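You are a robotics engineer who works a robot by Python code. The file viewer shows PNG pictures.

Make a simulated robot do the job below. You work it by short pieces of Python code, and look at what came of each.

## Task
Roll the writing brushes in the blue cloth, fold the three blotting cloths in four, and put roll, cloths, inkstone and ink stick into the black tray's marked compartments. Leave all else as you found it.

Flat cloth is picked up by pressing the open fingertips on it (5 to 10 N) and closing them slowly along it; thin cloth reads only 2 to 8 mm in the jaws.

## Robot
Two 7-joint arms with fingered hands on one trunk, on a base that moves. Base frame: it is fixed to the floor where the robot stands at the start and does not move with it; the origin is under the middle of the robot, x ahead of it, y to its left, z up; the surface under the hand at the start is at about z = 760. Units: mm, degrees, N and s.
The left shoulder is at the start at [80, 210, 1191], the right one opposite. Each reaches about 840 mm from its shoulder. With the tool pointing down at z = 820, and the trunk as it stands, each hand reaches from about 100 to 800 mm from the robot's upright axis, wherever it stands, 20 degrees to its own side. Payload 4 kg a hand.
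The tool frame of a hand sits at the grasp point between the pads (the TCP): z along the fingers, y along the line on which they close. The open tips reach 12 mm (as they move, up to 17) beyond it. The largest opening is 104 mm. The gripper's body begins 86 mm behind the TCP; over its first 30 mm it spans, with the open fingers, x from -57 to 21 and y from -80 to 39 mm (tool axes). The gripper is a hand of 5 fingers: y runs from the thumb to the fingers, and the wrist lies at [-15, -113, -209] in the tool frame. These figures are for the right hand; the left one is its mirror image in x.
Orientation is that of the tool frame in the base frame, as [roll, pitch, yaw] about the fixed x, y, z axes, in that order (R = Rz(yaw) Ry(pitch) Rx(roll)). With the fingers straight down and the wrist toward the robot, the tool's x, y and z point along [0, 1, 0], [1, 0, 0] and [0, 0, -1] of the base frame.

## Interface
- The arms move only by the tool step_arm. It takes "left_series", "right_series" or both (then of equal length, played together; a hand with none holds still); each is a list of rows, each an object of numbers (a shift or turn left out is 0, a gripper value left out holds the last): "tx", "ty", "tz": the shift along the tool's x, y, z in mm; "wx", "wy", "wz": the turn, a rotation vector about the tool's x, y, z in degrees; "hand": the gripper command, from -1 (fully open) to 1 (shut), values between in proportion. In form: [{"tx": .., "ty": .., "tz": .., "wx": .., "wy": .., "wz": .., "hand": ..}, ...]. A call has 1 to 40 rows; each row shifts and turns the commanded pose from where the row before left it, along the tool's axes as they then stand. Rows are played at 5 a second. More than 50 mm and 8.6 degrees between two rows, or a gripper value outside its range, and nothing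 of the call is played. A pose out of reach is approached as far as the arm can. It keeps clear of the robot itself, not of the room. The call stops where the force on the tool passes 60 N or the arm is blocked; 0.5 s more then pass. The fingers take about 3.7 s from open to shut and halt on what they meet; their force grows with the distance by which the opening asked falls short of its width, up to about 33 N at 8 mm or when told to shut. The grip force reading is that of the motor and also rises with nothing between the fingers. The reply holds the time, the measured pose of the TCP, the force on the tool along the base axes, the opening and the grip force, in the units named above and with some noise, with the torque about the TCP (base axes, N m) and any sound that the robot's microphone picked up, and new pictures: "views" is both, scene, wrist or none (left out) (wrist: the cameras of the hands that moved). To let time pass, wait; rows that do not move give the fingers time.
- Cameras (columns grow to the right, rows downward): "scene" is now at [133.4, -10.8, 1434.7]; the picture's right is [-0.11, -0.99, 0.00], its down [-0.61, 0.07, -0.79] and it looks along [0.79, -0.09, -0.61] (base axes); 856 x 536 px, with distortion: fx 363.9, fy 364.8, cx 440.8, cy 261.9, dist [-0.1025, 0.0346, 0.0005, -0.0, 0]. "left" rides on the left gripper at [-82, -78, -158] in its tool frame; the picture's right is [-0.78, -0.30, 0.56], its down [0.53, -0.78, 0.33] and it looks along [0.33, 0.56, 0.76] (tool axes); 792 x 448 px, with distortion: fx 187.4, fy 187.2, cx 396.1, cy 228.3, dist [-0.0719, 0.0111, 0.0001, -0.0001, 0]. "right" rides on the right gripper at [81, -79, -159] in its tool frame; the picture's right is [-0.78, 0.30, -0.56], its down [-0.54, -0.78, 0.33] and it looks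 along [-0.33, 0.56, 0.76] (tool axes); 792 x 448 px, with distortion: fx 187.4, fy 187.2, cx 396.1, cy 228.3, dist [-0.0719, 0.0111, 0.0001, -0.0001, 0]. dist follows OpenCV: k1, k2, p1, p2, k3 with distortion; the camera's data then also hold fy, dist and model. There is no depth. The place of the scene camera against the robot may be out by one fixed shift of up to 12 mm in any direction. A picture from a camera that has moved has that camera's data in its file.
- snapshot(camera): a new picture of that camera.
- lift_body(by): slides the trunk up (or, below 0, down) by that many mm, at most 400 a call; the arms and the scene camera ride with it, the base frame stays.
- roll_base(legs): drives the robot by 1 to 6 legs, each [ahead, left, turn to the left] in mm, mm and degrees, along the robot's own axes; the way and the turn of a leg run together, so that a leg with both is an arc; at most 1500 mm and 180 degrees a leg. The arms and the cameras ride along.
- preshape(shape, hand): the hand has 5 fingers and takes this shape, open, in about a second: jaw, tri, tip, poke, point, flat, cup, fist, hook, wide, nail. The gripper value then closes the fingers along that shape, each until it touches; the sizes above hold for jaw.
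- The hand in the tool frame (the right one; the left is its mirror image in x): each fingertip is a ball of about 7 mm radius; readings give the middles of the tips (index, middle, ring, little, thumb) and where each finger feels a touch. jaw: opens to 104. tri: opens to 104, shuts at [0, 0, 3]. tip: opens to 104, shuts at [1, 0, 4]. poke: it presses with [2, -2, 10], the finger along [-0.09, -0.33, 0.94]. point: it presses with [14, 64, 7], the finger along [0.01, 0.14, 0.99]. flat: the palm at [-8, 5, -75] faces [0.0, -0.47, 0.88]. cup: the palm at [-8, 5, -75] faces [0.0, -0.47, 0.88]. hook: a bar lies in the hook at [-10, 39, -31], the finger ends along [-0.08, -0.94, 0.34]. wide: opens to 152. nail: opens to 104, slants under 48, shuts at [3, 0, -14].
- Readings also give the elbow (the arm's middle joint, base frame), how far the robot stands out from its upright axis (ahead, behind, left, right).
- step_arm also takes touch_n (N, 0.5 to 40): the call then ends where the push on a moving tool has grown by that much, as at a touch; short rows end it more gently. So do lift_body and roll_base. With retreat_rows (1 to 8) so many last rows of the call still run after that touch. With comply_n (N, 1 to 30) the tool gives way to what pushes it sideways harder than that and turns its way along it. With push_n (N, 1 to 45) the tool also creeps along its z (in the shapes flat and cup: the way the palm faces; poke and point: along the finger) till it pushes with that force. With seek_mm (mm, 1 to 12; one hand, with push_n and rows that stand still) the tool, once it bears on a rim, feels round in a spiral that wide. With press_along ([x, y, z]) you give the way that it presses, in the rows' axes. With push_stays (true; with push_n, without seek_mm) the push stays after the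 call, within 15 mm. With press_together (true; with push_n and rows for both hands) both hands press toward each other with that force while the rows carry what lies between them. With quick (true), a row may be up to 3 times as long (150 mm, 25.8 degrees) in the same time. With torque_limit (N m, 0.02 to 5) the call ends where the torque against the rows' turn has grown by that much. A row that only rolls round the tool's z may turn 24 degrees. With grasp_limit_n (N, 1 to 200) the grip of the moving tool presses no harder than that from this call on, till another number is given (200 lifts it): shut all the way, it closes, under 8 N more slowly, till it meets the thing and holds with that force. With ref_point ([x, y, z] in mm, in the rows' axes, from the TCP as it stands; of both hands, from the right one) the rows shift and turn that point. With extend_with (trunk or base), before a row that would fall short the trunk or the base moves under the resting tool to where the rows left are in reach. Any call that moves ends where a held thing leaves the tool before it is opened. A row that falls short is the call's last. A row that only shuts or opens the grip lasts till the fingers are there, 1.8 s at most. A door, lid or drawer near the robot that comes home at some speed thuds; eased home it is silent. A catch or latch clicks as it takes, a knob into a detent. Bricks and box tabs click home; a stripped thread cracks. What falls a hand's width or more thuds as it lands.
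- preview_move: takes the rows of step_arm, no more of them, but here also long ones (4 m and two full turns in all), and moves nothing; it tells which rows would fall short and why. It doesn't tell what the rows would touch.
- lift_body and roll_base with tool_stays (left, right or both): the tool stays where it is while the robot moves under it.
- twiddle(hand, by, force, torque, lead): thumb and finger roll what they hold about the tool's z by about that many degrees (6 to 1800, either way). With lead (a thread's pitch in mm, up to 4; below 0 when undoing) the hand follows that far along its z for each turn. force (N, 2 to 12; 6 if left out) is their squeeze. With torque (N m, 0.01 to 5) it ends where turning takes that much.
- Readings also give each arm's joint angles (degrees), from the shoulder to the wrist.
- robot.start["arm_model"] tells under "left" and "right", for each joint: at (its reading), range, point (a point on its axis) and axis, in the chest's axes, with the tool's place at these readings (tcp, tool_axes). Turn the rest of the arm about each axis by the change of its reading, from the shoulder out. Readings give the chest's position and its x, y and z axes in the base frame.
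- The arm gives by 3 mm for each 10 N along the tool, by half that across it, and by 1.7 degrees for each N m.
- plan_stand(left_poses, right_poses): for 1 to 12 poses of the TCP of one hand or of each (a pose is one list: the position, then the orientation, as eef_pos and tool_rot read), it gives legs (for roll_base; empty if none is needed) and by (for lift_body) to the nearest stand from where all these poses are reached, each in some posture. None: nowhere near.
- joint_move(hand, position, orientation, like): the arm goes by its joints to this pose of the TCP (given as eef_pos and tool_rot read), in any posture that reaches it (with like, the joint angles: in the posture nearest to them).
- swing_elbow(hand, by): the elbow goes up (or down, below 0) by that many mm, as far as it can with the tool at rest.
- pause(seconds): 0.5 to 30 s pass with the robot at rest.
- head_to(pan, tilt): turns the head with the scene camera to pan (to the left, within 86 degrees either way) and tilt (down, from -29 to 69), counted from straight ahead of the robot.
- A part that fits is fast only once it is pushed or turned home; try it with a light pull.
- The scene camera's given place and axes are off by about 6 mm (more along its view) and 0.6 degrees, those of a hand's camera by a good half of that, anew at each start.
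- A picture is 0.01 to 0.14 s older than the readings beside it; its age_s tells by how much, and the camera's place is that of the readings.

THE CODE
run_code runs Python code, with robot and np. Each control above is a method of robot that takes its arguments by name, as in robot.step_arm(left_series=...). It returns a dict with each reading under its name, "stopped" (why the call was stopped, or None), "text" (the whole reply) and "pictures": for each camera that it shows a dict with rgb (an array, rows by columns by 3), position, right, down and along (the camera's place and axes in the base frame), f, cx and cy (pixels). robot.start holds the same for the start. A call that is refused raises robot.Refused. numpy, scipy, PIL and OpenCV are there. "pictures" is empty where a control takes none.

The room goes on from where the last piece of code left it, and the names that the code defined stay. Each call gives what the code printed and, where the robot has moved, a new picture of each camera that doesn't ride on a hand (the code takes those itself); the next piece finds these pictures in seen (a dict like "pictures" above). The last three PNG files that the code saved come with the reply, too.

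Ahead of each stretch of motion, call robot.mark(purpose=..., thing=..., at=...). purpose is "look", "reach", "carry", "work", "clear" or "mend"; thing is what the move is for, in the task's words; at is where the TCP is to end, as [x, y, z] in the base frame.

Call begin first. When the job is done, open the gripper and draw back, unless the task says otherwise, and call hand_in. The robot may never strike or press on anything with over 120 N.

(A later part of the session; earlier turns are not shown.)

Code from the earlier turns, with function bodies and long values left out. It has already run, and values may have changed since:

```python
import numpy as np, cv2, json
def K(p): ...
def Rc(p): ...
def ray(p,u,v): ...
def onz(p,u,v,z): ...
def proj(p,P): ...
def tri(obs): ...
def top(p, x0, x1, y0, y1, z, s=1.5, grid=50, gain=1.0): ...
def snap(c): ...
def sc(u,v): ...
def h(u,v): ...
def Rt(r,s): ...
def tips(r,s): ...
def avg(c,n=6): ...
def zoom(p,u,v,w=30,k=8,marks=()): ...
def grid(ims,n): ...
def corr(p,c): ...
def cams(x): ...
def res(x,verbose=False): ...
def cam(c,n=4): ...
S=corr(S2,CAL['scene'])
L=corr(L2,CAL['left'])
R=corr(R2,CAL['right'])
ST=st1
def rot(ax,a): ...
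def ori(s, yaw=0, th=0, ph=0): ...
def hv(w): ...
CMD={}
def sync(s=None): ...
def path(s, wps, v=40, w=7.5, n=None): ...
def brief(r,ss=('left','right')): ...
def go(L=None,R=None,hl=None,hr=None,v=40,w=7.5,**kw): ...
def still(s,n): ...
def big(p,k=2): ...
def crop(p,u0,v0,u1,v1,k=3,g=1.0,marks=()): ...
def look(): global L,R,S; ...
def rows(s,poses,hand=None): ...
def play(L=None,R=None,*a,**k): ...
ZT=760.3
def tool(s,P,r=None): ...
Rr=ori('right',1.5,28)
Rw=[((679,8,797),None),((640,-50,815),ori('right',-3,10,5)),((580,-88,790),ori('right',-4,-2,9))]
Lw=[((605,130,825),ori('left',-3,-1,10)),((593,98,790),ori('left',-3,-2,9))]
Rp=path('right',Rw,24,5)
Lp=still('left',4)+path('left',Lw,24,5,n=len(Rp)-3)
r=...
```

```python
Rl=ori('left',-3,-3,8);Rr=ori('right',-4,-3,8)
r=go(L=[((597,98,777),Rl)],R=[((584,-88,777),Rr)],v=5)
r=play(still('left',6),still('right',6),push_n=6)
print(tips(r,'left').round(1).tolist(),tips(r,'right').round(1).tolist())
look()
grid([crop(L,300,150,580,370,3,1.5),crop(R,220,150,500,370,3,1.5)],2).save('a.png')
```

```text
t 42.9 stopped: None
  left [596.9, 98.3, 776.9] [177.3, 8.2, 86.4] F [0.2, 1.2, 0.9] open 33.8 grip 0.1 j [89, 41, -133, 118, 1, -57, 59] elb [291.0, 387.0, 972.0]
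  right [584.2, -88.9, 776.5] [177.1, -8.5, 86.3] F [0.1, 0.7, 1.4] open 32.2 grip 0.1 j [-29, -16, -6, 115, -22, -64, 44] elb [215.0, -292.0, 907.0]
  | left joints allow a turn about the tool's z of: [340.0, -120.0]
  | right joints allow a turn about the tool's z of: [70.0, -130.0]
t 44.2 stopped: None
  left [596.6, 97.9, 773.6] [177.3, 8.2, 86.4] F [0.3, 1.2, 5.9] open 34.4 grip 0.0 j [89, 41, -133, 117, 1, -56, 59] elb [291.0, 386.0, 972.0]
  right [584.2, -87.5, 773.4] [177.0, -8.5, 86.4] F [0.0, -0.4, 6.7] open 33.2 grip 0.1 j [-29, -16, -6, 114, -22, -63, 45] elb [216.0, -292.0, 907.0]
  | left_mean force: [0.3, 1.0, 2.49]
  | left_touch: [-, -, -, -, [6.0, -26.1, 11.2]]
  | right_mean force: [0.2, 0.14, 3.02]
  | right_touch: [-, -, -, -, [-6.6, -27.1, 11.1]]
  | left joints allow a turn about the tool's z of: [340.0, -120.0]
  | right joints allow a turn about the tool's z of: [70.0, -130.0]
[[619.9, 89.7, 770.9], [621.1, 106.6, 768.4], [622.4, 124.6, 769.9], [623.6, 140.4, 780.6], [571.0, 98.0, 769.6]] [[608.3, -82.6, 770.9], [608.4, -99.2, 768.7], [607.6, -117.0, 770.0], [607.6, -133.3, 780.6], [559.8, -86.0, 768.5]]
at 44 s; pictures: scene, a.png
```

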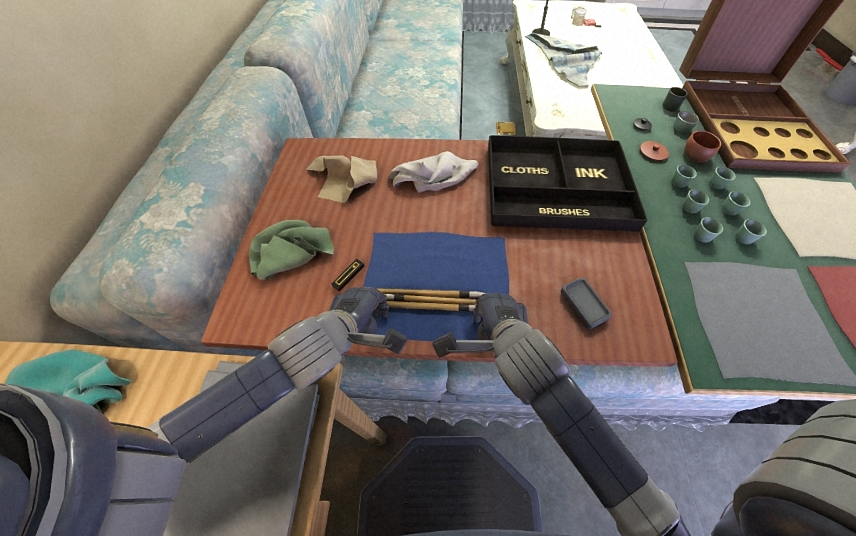

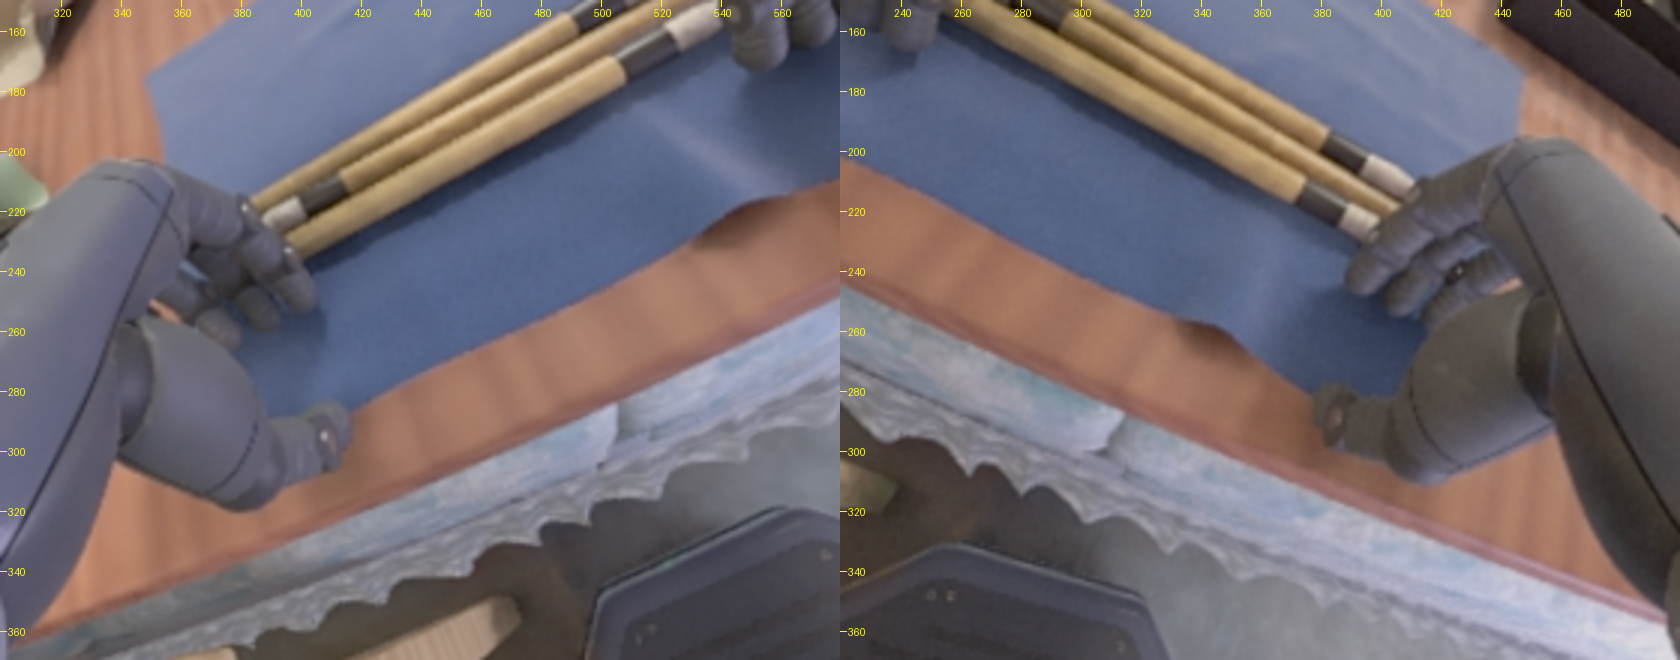

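```python
robot.mark(purpose='work',thing='pinch up the near edge of the blue cloth',at=[594,-88,773])
def shifted(s,d,R_=None): return (CMD[s][0]+np.array(d,float),CMD[s][1] if R_ is None else R_)
Rl=ori('left',-3,0,7);Rr=ori('right',-4,0,7)
n=12
ws=[34,34]+list(np.linspace(31,0,n))
dx=[0,0]+list(np.linspace(0,10,n))
r=play([shifted('left',(d,0,0),Rl) for d in dx],[shifted('right',(d,0,0),Rr) for d in dx],[hv(w) for w in ws],[hv(w) for w in ws],push_n=7,grasp_limit_n=20)
print(r['left_fingertips'],r['right_fingertips'])
look()
grid([crop(L,300,150,580,370,3,1.5),crop(R,220,150,500,370,3,1.5)],2).save('a.png')
```

```text
t 46.7 stopped: stopped in row 8 (right hand): the held thing left the tool; the commanded pose is now the measured one
  left [601.1, 96.9, 772.5] [179.4, 7.0, 87.0] F [-0.1, 1.1, 4.1] open 17.2 grip 0.0 j [86, 39, -129, 116, 3, -60, 57] elb [302.0, 379.0, 965.0]
  right [588.2, -87.2, 771.1] [179.8, -6.5, 86.1] F [1.2, -0.2, 1.7] open 12.4 grip 19.4 j [-29, -12, -6, 113, -21, -68, 43] elb [231.0, -283.0, 901.0]
  | left_touch: [-, [14.9, 10.5, 10.5], -, -, -]
  | left joints allow a turn about the tool's z of: [60.0, -120.0]
  | right joints allow a turn about the tool's z of: [70.0, -130.0]
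  | stopped in row 8 (right hand): the held thing left the tool; the commanded pose is now the measured one
[[-6.0, 14.3, 3.5], [10.9, 14.2, 3.0], [28.6, 16.9, -0.1], [43.4, 17.6, -12.4], [0.3, -14.9, 2.2]] [[5.3, 11.2, 1.9], [-10.6, 8.9, 0.8], [-28.1, 11.0, 0.3], [-42.9, 12.9, -11.6], [0.8, 2.8, -3.6]]
at 47 s; pictures: scene, a.png
```

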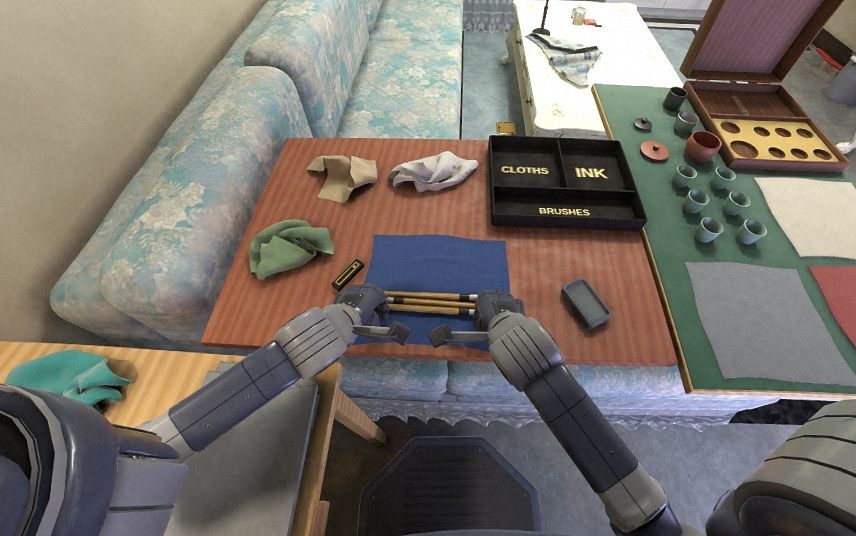

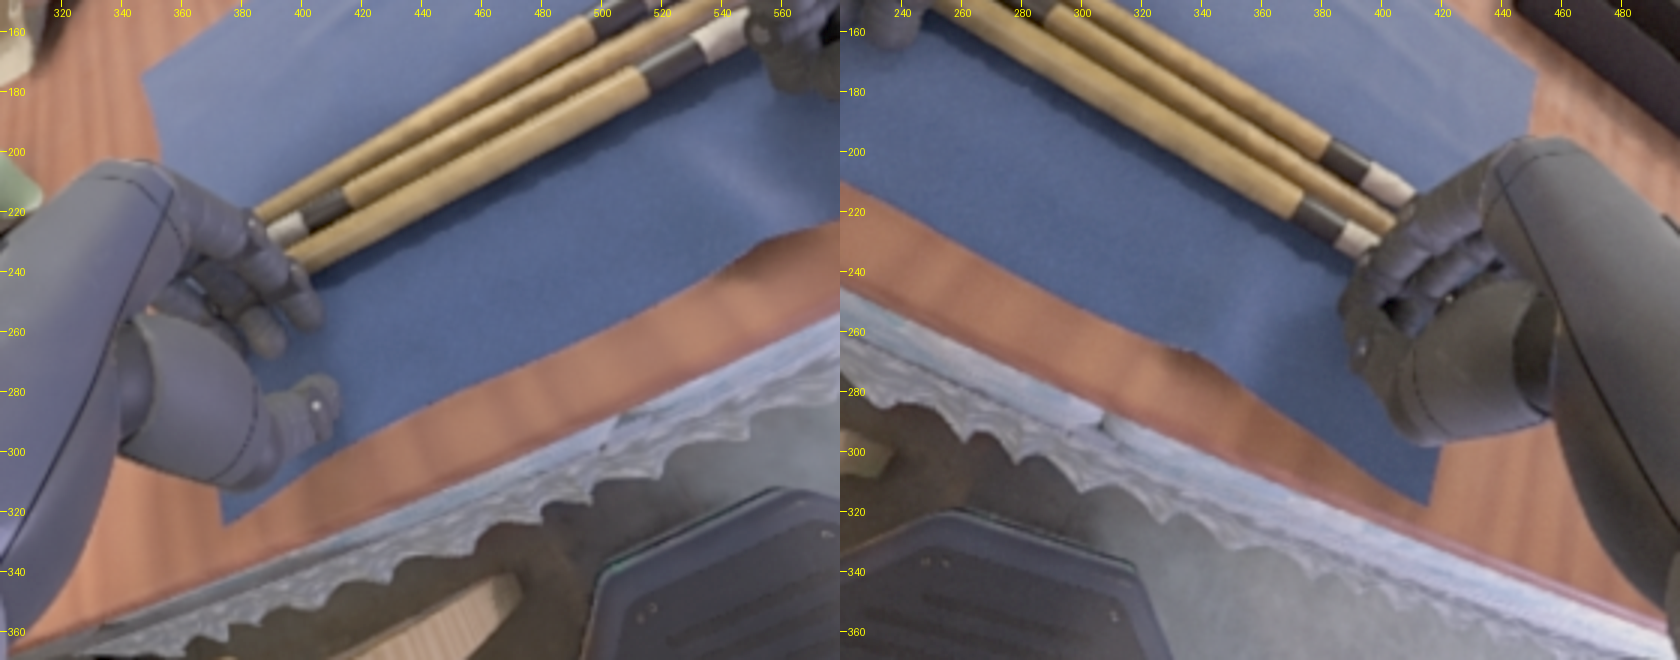

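```python
robot.mark(purpose='mend',thing='pinch up the near edge of the blue cloth',at=[588,-104,773])
Rl=ori('left',-2,-0.8,2);Rr=ori('right',-5,-0.8,2)
Lp=path('left',[((600,98,781),None),((596,112,783),Rl)],4,2)
Rp=path('right',[((587,-88,781),None),((583,-104,783),Rr)],4,2,n=len(Lp))
r=play(Lp,Rp,[hv(17),hv(17),hv(33)],[hv(10),hv(10),hv(33)],grasp_limit_n=12)
print(tips(r,'left').round(1).tolist(),tips(r,'right').round(1).tolist())
look()
grid([top(L,520,720,-170,170,ZT+1,2.5,gain=1.3,grid=20),top(R,520,720,-170,170,ZT+1,2.5,gain=1.3,grid=20)],2).save('a.png')
```

```text
t 48.8 stopped: None
  left [596.0, 112.6, 782.5] [179.5, 2.0, 88.0] F [1.3, -0.1, 0.4] open 32.8 grip 0.0 j [85, 40, -129, 119, 0, -67, 57] elb [304.0, 381.0, 967.0]
  right [583.5, -104.6, 782.8] [179.3, -2.1, 85.0] F [-0.6, 0.4, 0.6] open 32.8 grip 0.1 j [-29, -12, -7, 116, -25, -73, 42] elb [231.0, -284.0, 901.0]
  | left joints allow a turn about the tool's z of: [60.0, -120.0]
  | right joints allow a turn about the tool's z of: [60.0, -120.0]
[[618.7, 106.1, 778.9], [620.2, 121.9, 778.0], [620.6, 138.5, 782.0], [623.5, 154.5, 792.9], [571.5, 113.6, 779.6]] [[607.5, -100.5, 779.6], [607.2, -118.1, 778.4], [604.9, -134.1, 782.4], [605.3, -148.9, 792.7], [559.7, -102.5, 779.8]]
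at 49 s; pictures: scene, a.png
```

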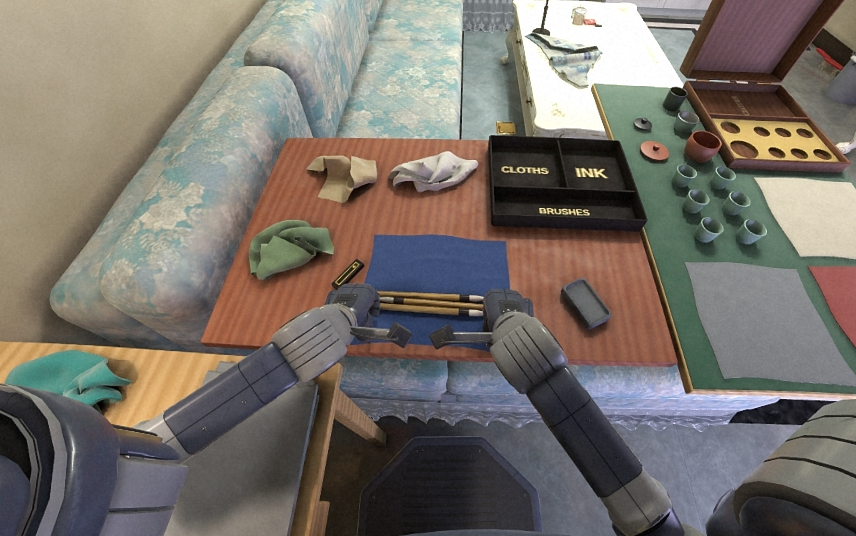

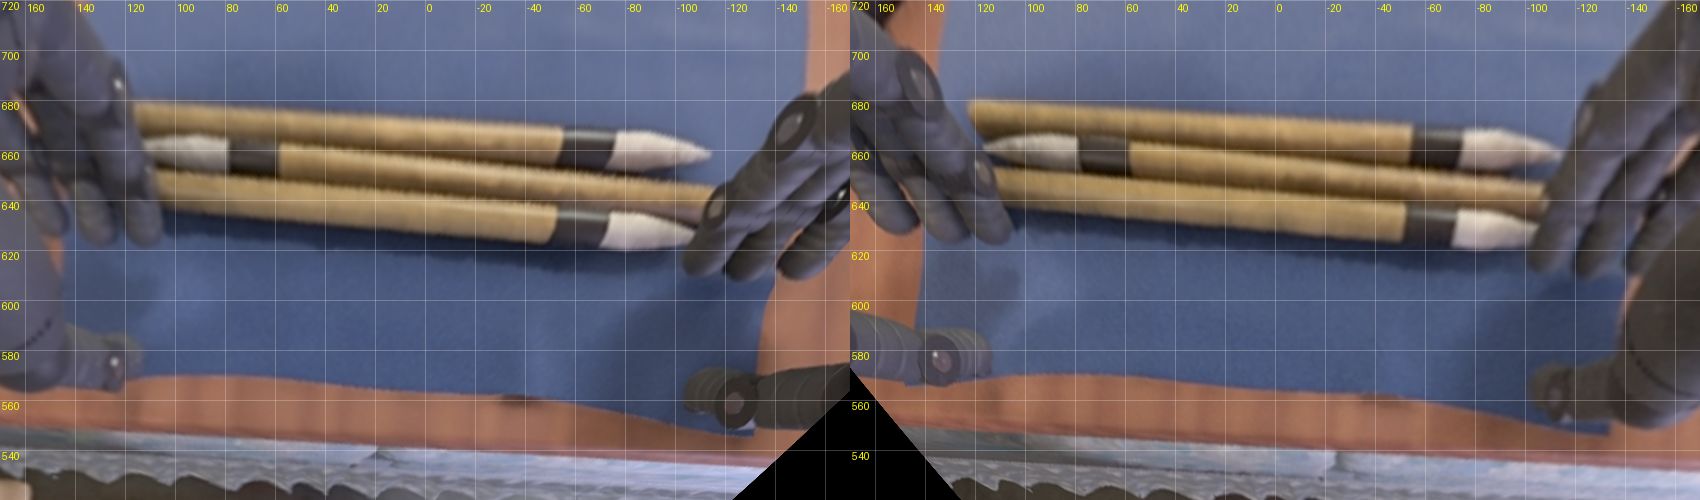

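```python
r=play([((597,112,778),Rl),((597,112,775),Rl)]+[((597,112,775),Rl)]*5,[((579,-104,778),Rr),((578,-104,775),Rr)]+[((578,-104,775),Rr)]*5,push_n=9)
print(tips(r,'left').round(1).tolist(),tips(r,'right').round(1).tolist())
```

```text
t 50.6 stopped: None
  left [597.2, 111.5, 772.8] [179.4, 2.1, 87.9] F [1.8, 0.8, 9.3] open 33.0 grip 0.0 j [85, 39, -130, 117, 0, -65, 57] elb [305.0, 380.0, 966.0]
  right [578.5, -103.9, 772.6] [179.2, -2.3, 85.0] F [0.0, 0.2, 9.5] open 31.8 grip 0.2 j [-29, -14, -7, 115, -25, -71, 43] elb [225.0, -287.0, 903.0]
  | left_mean force: [1.81, 0.81, 10.48]
  | right_mean force: [-0.21, -0.1, 9.99]
  | right_touch: [-, -, -, -, [3.9, -27.0, 11.7]]
  | left joints allow a turn about the tool's z of: [60.0, -120.0]
  | right joints allow a turn about the tool's z of: [60.0, -120.0]
[[619.9, 104.9, 769.2], [620.3, 121.8, 768.7], [621.9, 137.3, 772.3], [624.7, 153.3, 783.2], [572.7, 112.5, 769.8]] [[602.5, -99.7, 769.5], [602.2, -117.3, 768.2], [599.9, -133.4, 772.1], [600.3, -148.2, 782.4], [554.7, -101.8, 769.6]]
at 51 s; pictures: scene
```

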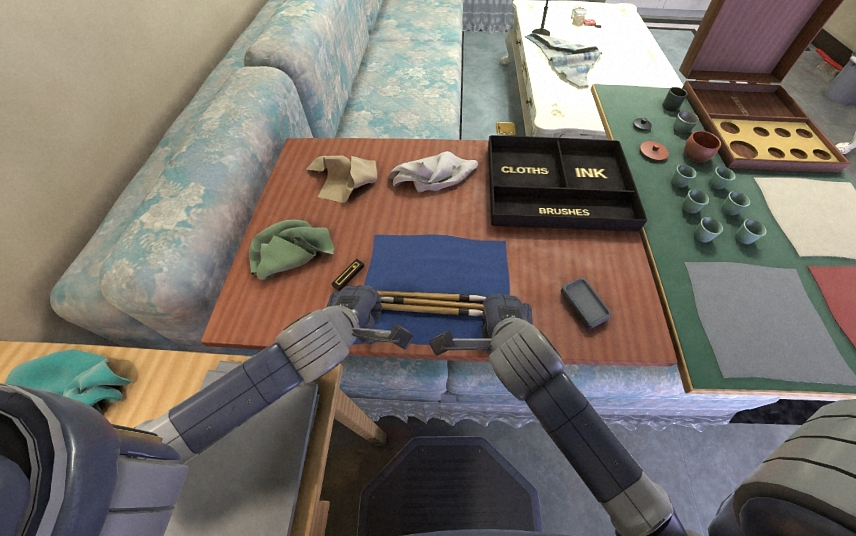

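```python
robot.mark(purpose='work',thing='pinch up the near edge of the blue cloth',at=[584,-104,773])
print(ST['left_moment'],ST['right_moment'])
n=11
ws=list(np.linspace(30,0,n))+[0,0]
dx=list(np.linspace(0.5,6,n))+[6,6]
r=play([shifted('left',(d,0,0)) for d in dx],[shifted('right',(d,0,0)) for d in dx],[hv(w) for w in ws],[hv(w) for w in ws],push_n=8)
print(r['left_fingertips'],r['right_fingertips'])
look()
grid([crop(L,300,150,580,370,3,1.5),crop(R,220,150,500,370,3,1.5)],2).save('a.png')
```

```text
[0.1, 0.25, 0.02] [0.13, 0.2, 0.03]
t 55.1 stopped: None
  left [602.5, 110.0, 770.8] [179.2, 2.3, 87.9] F [-0.4, 0.0, 7.4] open 10.4 grip 11.8 j [84, 39, -129, 116, 0, -64, 57] elb [307.0, 377.0, 964.0]
  right [583.5, -104.3, 770.4] [178.9, -2.1, 85.0] F [-0.1, -0.2, 9.2] open 11.0 grip 11.9 j [-29, -13, -7, 114, -25, -70, 43] elb [227.0, -285.0, 902.0]
  | left_mean force: [-0.51, -0.14, 7.25]
  | right_mean force: [-0.06, 0.3, 8.05]
  | right_touch: [[5.4, 9.3, 10.8], -, -, -, -]
  | left joints allow a turn about the tool's z of: [60.0, -120.0]
  | right joints allow a turn about the tool's z of: [60.0, -130.0]
[[-5.6, 10.2, 2.1], [11.4, 9.6, 1.3], [27.0, 8.1, -0.3], [42.1, 9.9, -12.1], [-0.8, -4.7, -0.1]] [[5.2, 10.8, 3.3], [-10.9, 9.9, 2.1], [-27.6, 7.8, -0.4], [-43.4, 10.0, -11.9], [2.2, -4.3, 0.2]]
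at 55 s; pictures: scene, a.png
```

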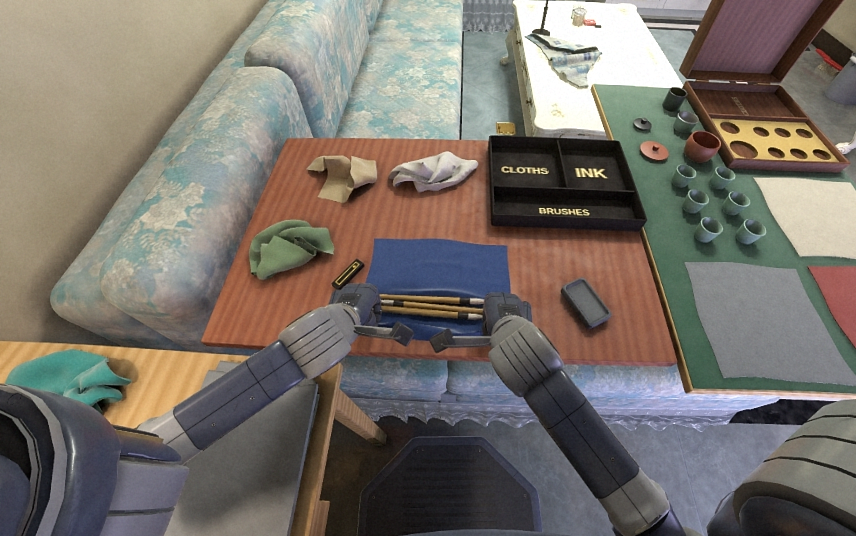

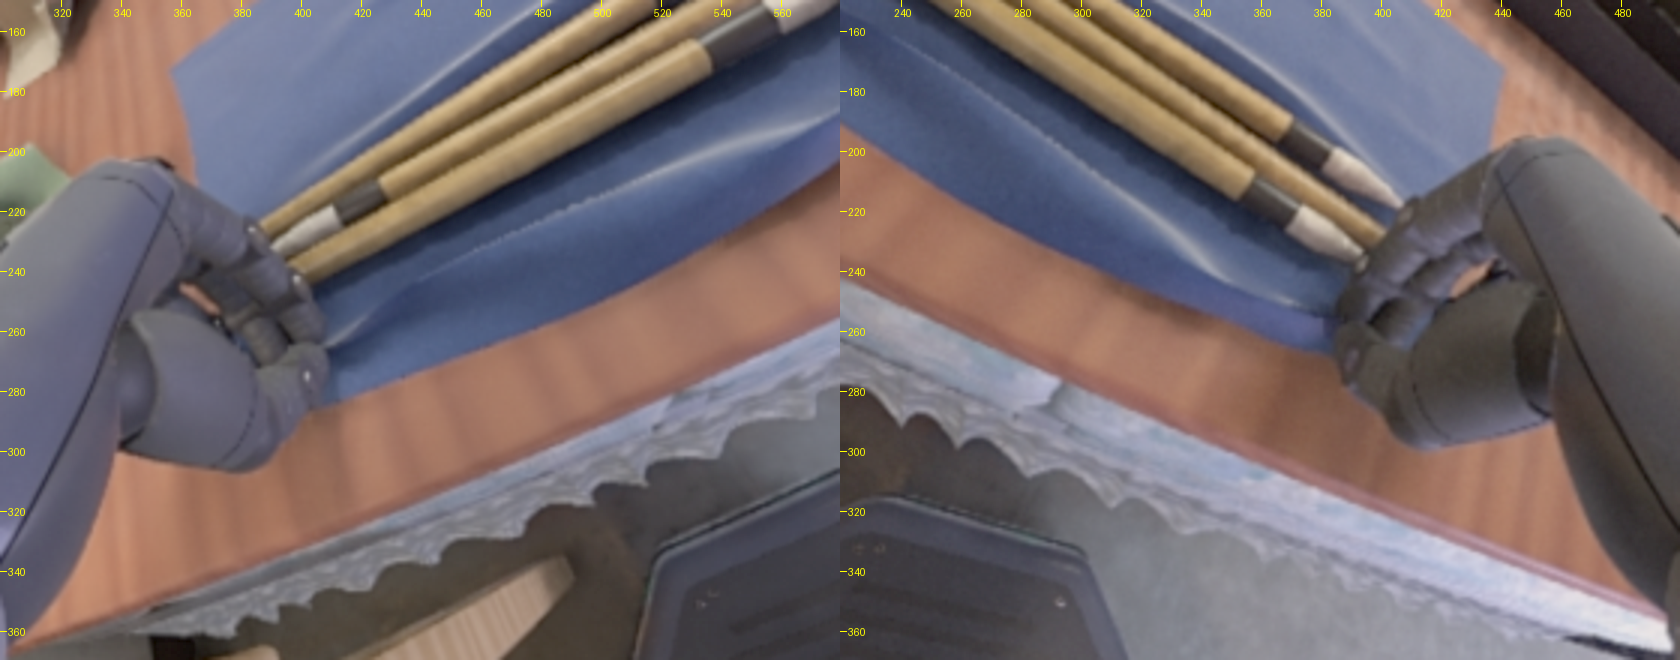

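```python
robot.mark(purpose='work',thing='fold the blue cloth over the brushes',at=[625,-106,800])
pl=CMD['left'][0].copy();pr=CMD['right'][0].copy()
r=go(L=[(pl+[2,0,12],None),(pl+[14,0,27],ori('left',-3,6,4))],R=[(pr+[2,0,12],None),(pr+[14,-1,27],ori('right',-5,6,4))],v=5,w=2)
print(r['left_fingertips'],r['right_fingertips'])
look()
grid([crop(L,260,100,700,400,2.1,1.5),crop(R,100,100,540,400,2.1,1.5)],2).save('a.png')
```

```text
t 57.2 stopped: None
  left [617.7, 111.7, 793.4] [-174.2, 3.5, 87.8] F [0.3, 0.2, -0.2] open 8.0 grip 12.1 j [75, 38, -112, 115, 15, -73, 48] elb [334.0, 368.0, 957.0]
  right [597.7, -105.9, 793.9] [-174.0, -3.9, 84.7] F [0.6, -0.4, 0.6] open 6.2 grip 11.4 j [-26, -5, -4, 115, -15, -82, 34] elb [262.0, -262.0, 892.0]
  | left joints allow a turn about the tool's z of: [220.0, -60.0]
  | right joints allow a turn about the tool's z of: [50.0, -240.0]
[[-5.9, 10.3, 2.6], [11.3, 8.1, 1.9], [27.0, 6.4, 0.7], [42.3, 7.7, -11.5], [-0.9, -3.3, 0.0]] [[6.6, 10.1, 3.6], [-10.4, 7.5, 1.6], [-29.1, 6.0, 0.0], [-42.1, 7.7, -12.1], [0.4, -0.9, -0.4]]
at 57 s; pictures: scene, a.png
```

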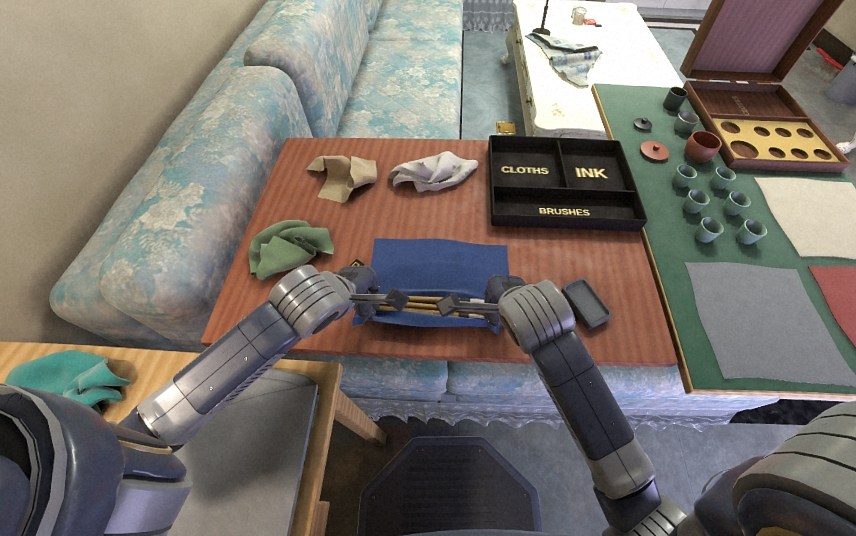

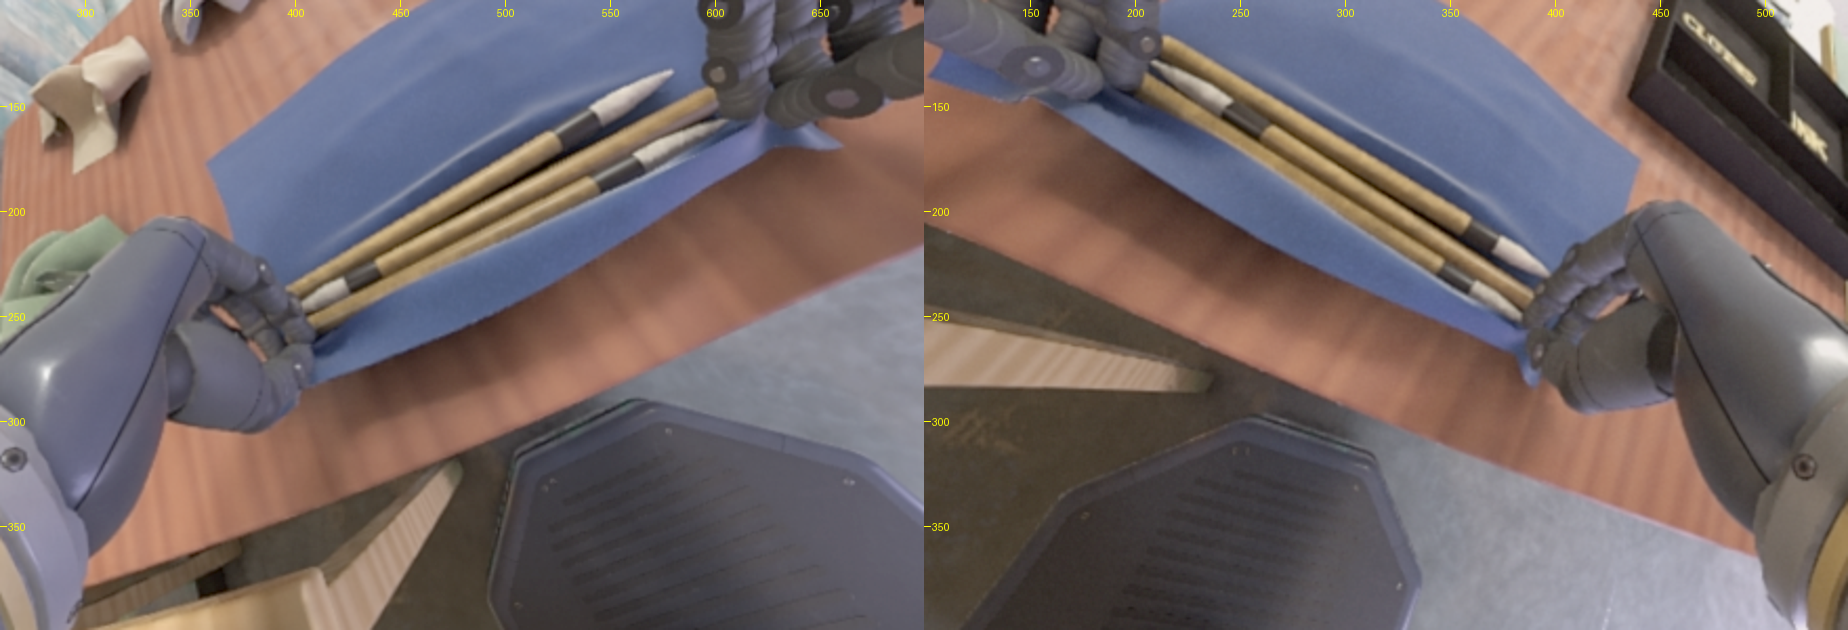

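```python
print('front tip',onz(L,580,133,768).round(),onz(R,398,231,768).round(),'rear ferrule',onz(L,552,184,768).round(),onz(R,352,228,768).round(),'mid tip',onz(R,208,129,768).round())
Lw=[((640,112,800),ori('left',-4,20,5)),((668,110,798),ori('left',-4,36,6))]
Rw=[((622,-107,800),ori('right',-5,20,5)),((650,-109,798),ori('right',-5,36,6))]
r=go(Lw,Rw,v=7,w=3.5,prev=True)
if r['text'].startswith('every'):
    r=go(Lw,Rw,v=7,w=3.5)
    look()
    grid([crop(L,260,130,700,430,2.1,1.5),crop(R,100,130,540,430,2.1,1.5)],2).save('a.png')
    crop(S,330,220,550,360,5,1.4).save('b.png')
```

```text
front tip [ 647. -111.  768.] [ 646. -110.  768.] rear ferrule [618. -57. 768.] [623. -56. 768.] mid tip [650. 113. 768.]
every row is in reach
left fingertips at the last pose, as now bent (base frame): [[675.0, 105.0, 786.0], [674.0, 122.0, 786.0], [674.0, 138.0, 788.0], [683.0, 154.0, 795.0], [666.0, 111.0, 795.0]]
right fingertips at the last pose, as now bent (base frame): [[658.0, -102.0, 786.0], [654.0, -120.0, 787.0], [651.0, -137.0, 788.0], [657.0, -153.0, 796.0], [650.0, -109.0, 794.0]]
t 60.1 stopped: None
  left [669.1, 111.6, 793.3] [-143.7, 4.8, 89.8] F [-0.4, 0.2, -0.5] open 8.0 grip 11.9 j [38, 49, -76, 81, 51, -91, 36] elb [467.0, 334.0, 991.0]
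  right [651.3, -108.8, 793.7] [-143.5, -4.8, 81.5] F [-0.8, 0.9, -1.6] open 6.0 grip 11.4 j [-17, 25, 4, 85, 2, -107, 22] elb [406.0, -207.0, 909.0]
  | left joints allow a turn about the tool's z of: [110.0, -100.0]
  | right joints allow a turn about the tool's z of: [30.0, -120.0]
at 61 s; pictures: scene, a.png, b.png
```

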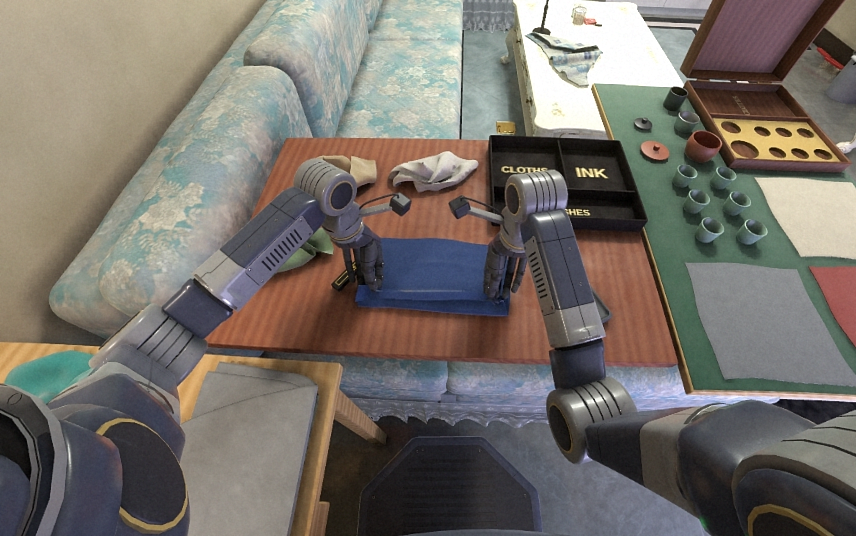

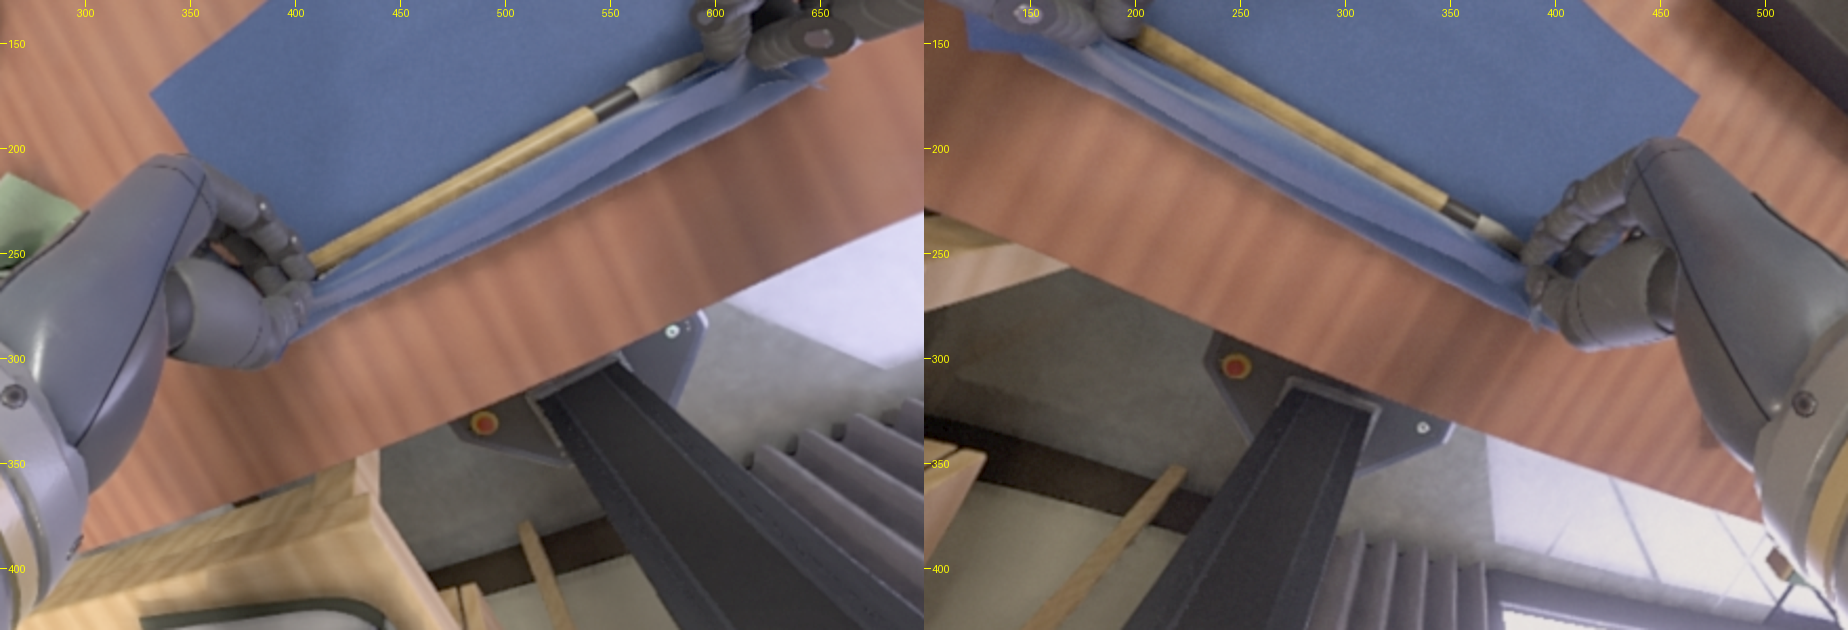

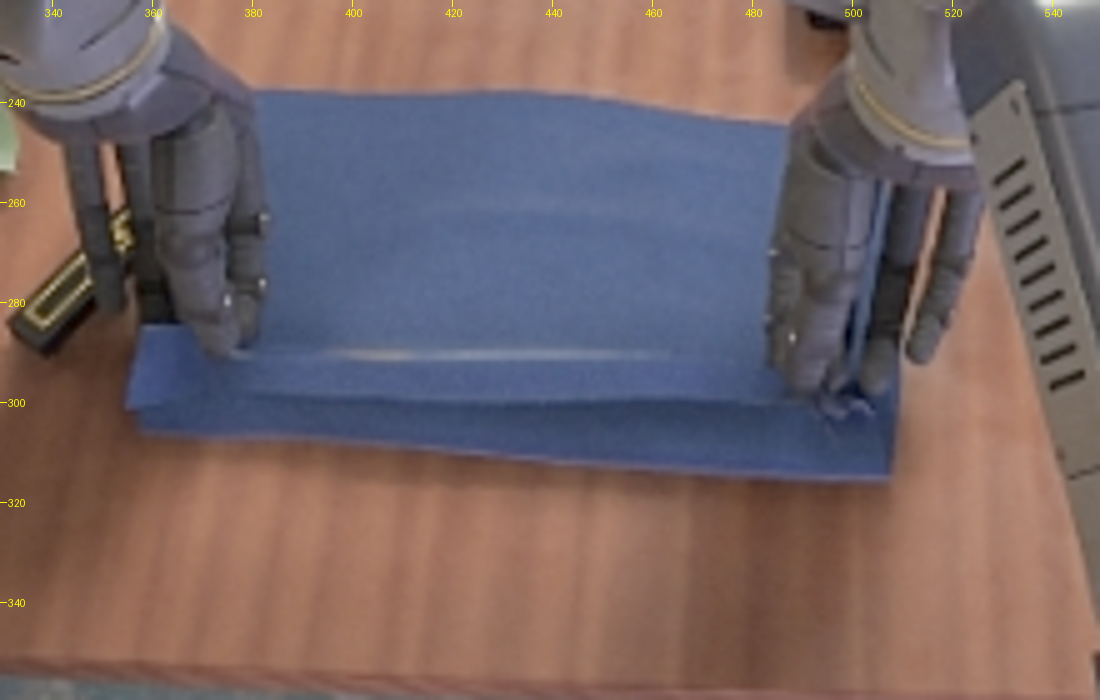

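```python
sync()
print('front ferrule',tri([(L,551,178),(R,356,231)]))
print('front brush',onz(L,420,249,768).round(),onz(R,215,152,768).round())
print('rear fold',[onz(S,u,v,768).round() for u,v in[(358,306),(400,308),(440,312),(507,315)]])
print('apex',[onz(S,u,v,790).round() for u,v in[(400,290.5),(440,290),(470,291)]])
print('far',[onz(S,u,v,761).round() for u,v in[(385,237.5),(435,238),(485,244.5)]], onz(L,331,174,761).round(), onz(R,469,174,761).round())
```

```text
front ferrule (array([660.66931976, -62.47976324, 765.64633204]), [0.3, 0.3])
front brush [672.  88. 768.] [674.  93. 768.]
rear fold [array([642., 143., 768.]), array([637.,  62., 768.]), array([628., -15., 768.]), array([ 620., -141.,  768.])]
apex [array([663.,  61., 790.]), array([663., -15., 790.]), array([660., -72., 790.])]
far [array([810., 105., 761.]), array([807.,  -5., 761.]), array([ 789., -112.,  761.])] [808. 129. 761.] [ 785. -157.  761.]
at 61 s; pictures: none, as the robot has not moved
```

```python
Lw=[((684,110,791),ori('left',-4,34,5)),((696,110,781),ori('left',-4,30,4))]
Rw=[((667,-109,791),ori('right',-5,34,5)),((679,-109,781),ori('right',-5,30,4))]
r=go(Lw,Rw,v=6,w=3.5);sync()
pl=CMD['left'][0].copy()
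r=play(L=[(pl+d,CMD['left'][1]) for d in([0,0,0],[0,0,1],[0,0,2],[1,0,4],[3,0,6],[6,0,8],[9,0,10],[12,0,13])],hl=[hv(8),hv(14),hv(20),hv(26),hv(30)])
look()
grid([crop(L,260,130,700,430,2.1,1.5),crop(R,100,130,540,430,2.1,1.5)],2).save('a.png')
crop(S,330,220,550,360,5,1.4).save('b.png')
```

```text
t 62.4 stopped: None
  left [695.9, 110.1, 781.6] [-150.0, 3.5, 88.2] F [-0.2, 0.3, 0.1] open 8.0 grip 11.7 j [37, 49, -77, 80, 46, -85, 35] elb [470.0, 330.0, 990.0]
  right [678.4, -109.1, 781.5] [-149.8, -3.5, 82.8] F [1.0, 0.4, 1.6] open 6.0 grip 12.0 j [-17, 25, 3, 82, 0, -100, 22] elb [407.0, -208.0, 910.0]
  | left joints allow a turn about the tool's z of: [100.0, -110.0]
  | right joints allow a turn about the tool's z of: [100.0, -120.0]
t 64.5 stopped: None
  left [708.1, 109.2, 794.5] [-149.9, 3.4, 88.1] F [-0.3, -0.3, -0.8] open 28.2 grip 0.0 j [35, 51, -75, 78, 48, -86, 35] elb [482.0, 327.0, 998.0]
  | left joints allow a turn about the tool's z of: [100.0, -100.0]
at 65 s; pictures: scene, a.png, b.png
```

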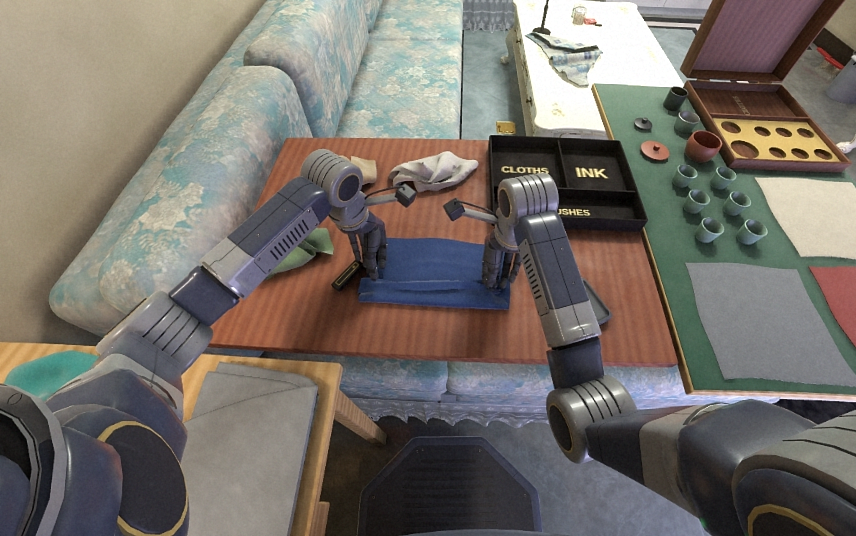

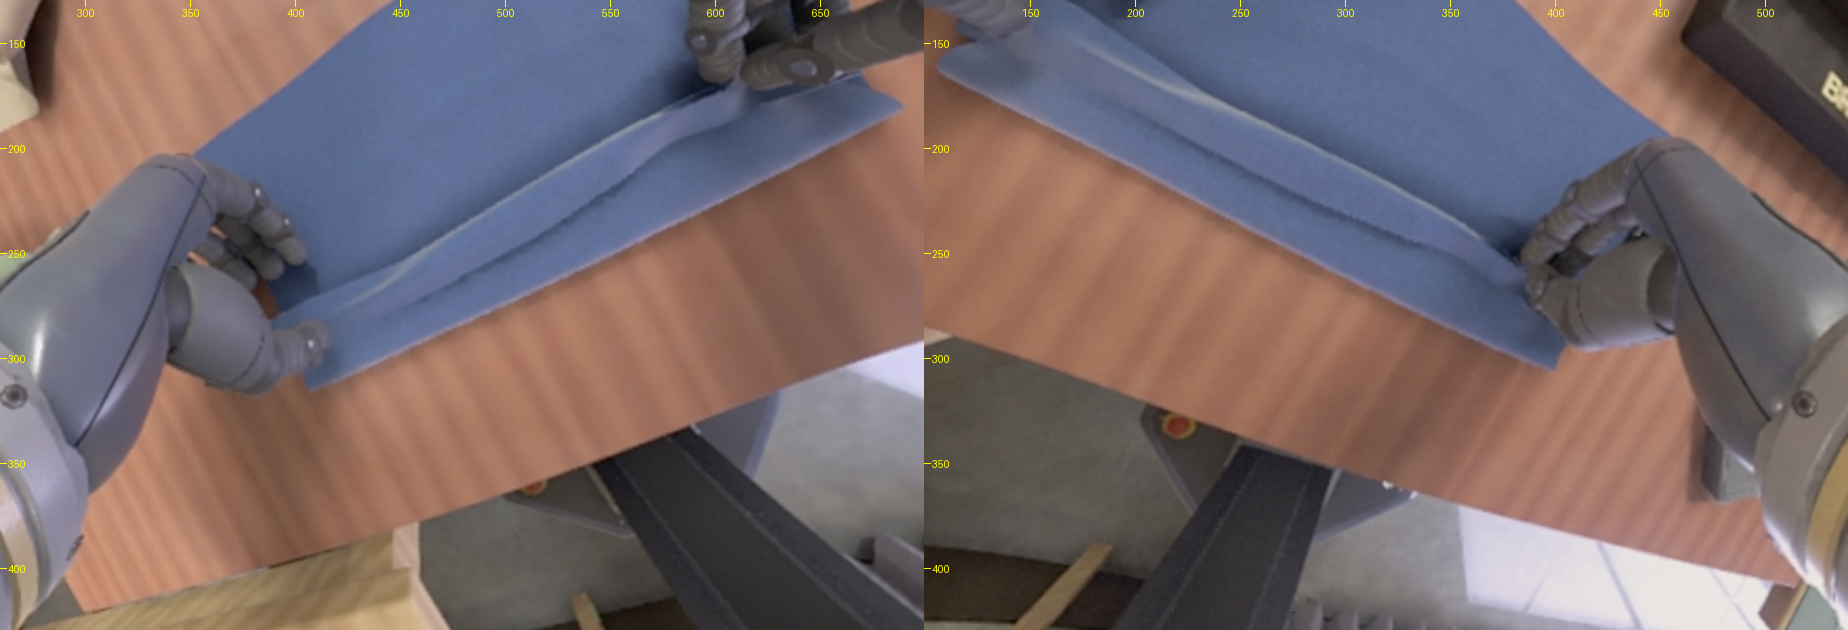

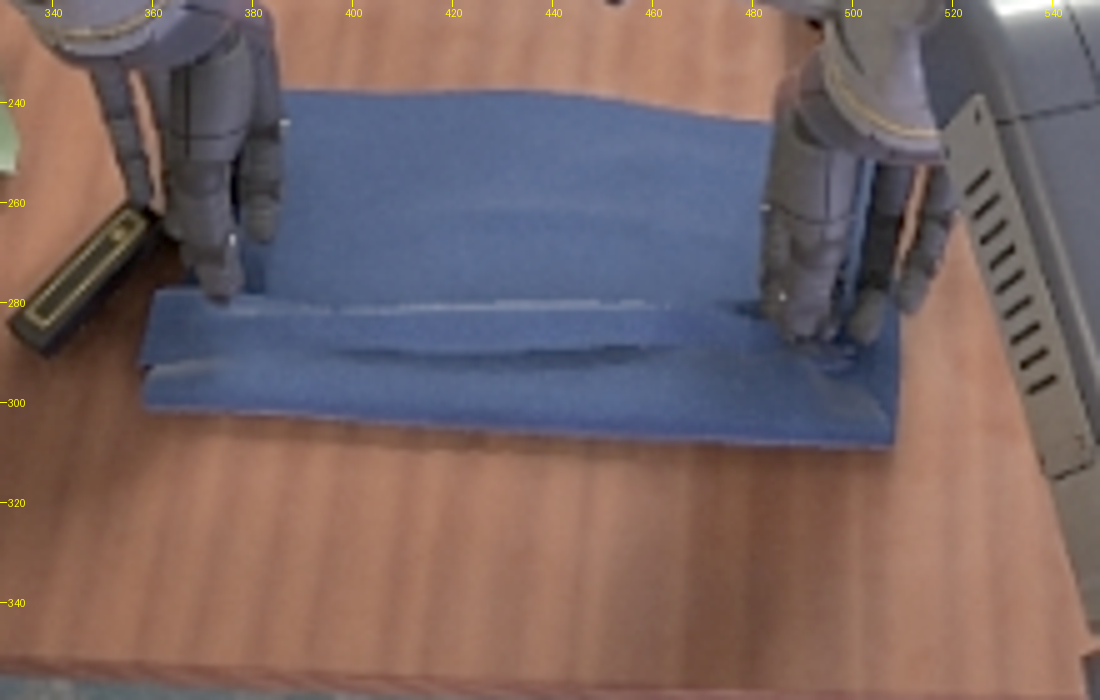

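```python
pr=CMD['right'][0].copy()
r=play(R=[(pr+d,CMD['right'][1]) for d in([0,0,0],[0,0,1],[0,0,2],[1,0,4],[3,0,6],[6,0,8],[9,0,10],[12,0,14])],hr=[hv(8),hv(14),hv(20),hv(26),hv(30)])
robot.mark(purpose='reach',thing='top of the bundle, to roll it',at=[610,-90,830])
r=go([((700,112,825),None),((640,112,850),ori('left',-16,-5,0))],[((685,-110,825),None),((622,-110,850),ori('right',10,-5,0))],v=25,w=6,hl=-1,hr=-1)
for s in('left','right'):
    ST=robot.preshape(shape='flat',hand=s)
brief(ST);sync()
nP=np.array([0,-0.47,0.88]);nP/=np.linalg.norm(nP);fP=np.array([0,nP[2],-nP[1]])
for s,sx in(('left',8),('right',-8)):
    T=np.array(ST[s+'_fingertips'])-[sx,5,-75];print(s,np.c_[T[:,0],T@fP,T@nP].round(1).tolist())
look()
grid([big(L,1.2),big(R,1.2)],2).save('a.png')
top(S,560,860,-200,200,ZT+10,3,gain=1.4).save('b.png')
```

```text
t 66.5 stopped: None
  right [691.2, -109.1, 795.2] [-149.8, -3.5, 82.8] F [0.4, -0.1, 0.2] open 29.2 grip 0.1 j [-16, 28, 3, 81, -1, -101, 21] elb [422.0, -204.0, 916.0]
  | right joints allow a turn about the tool's z of: [100.0, -120.0]
t 69.0 stopped: None
  left [640.1, 111.3, 850.0] [174.7, -0.1, 73.4] F [0.0, -0.3, 0.7] open 101.8 grip 0.0 j [78, 41, -109, 122, 18, -66, 32] elb [326.0, 381.0, 967.0]
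  right [622.0, -110.4, 849.1] [174.6, 0.4, 100.3] F [2.4, -1.1, 1.4] open 97.6 grip 0.0 j [-21, -5, -5, 122, -11, -76, 14] elb [260.0, -259.0, 893.0]
  | left joints allow a turn about the tool's z of: [230.0, -70.0]
  | right joints allow a turn about the tool's z of: [70.0, -240.0]
t 70.9 stopped: None
  left [640.4, 111.6, 849.6] [174.9, -0.1, 73.5] F [-0.3, 0.0, 0.5] open 0.0 grip 0.1 j [78, 41, -109, 122, 18, -66, 32] elb [326.0, 381.0, 967.0]
  right [621.9, -110.4, 849.1] [174.7, 0.4, 100.2] F [2.0, -0.7, 0.9] open 0.0 grip 0.1 j [-21, -5, -5, 122, -12, -76, 14] elb [260.0, -259.0, 892.0]
left [[-20.1, 104.7, 0.4], [3.3, 114.9, -0.1], [25.6, 105.4, 1.7], [46.8, 79.8, 4.7], [-48.2, 58.8, -0.2]]
right [[19.5, 103.4, 6.3], [-2.6, 114.1, 7.2], [-24.4, 104.3, 6.1], [-46.2, 80.6, 3.4], [54.3, 55.8, 3.4]]
at 71 s; pictures: scene, a.png, b.png
```

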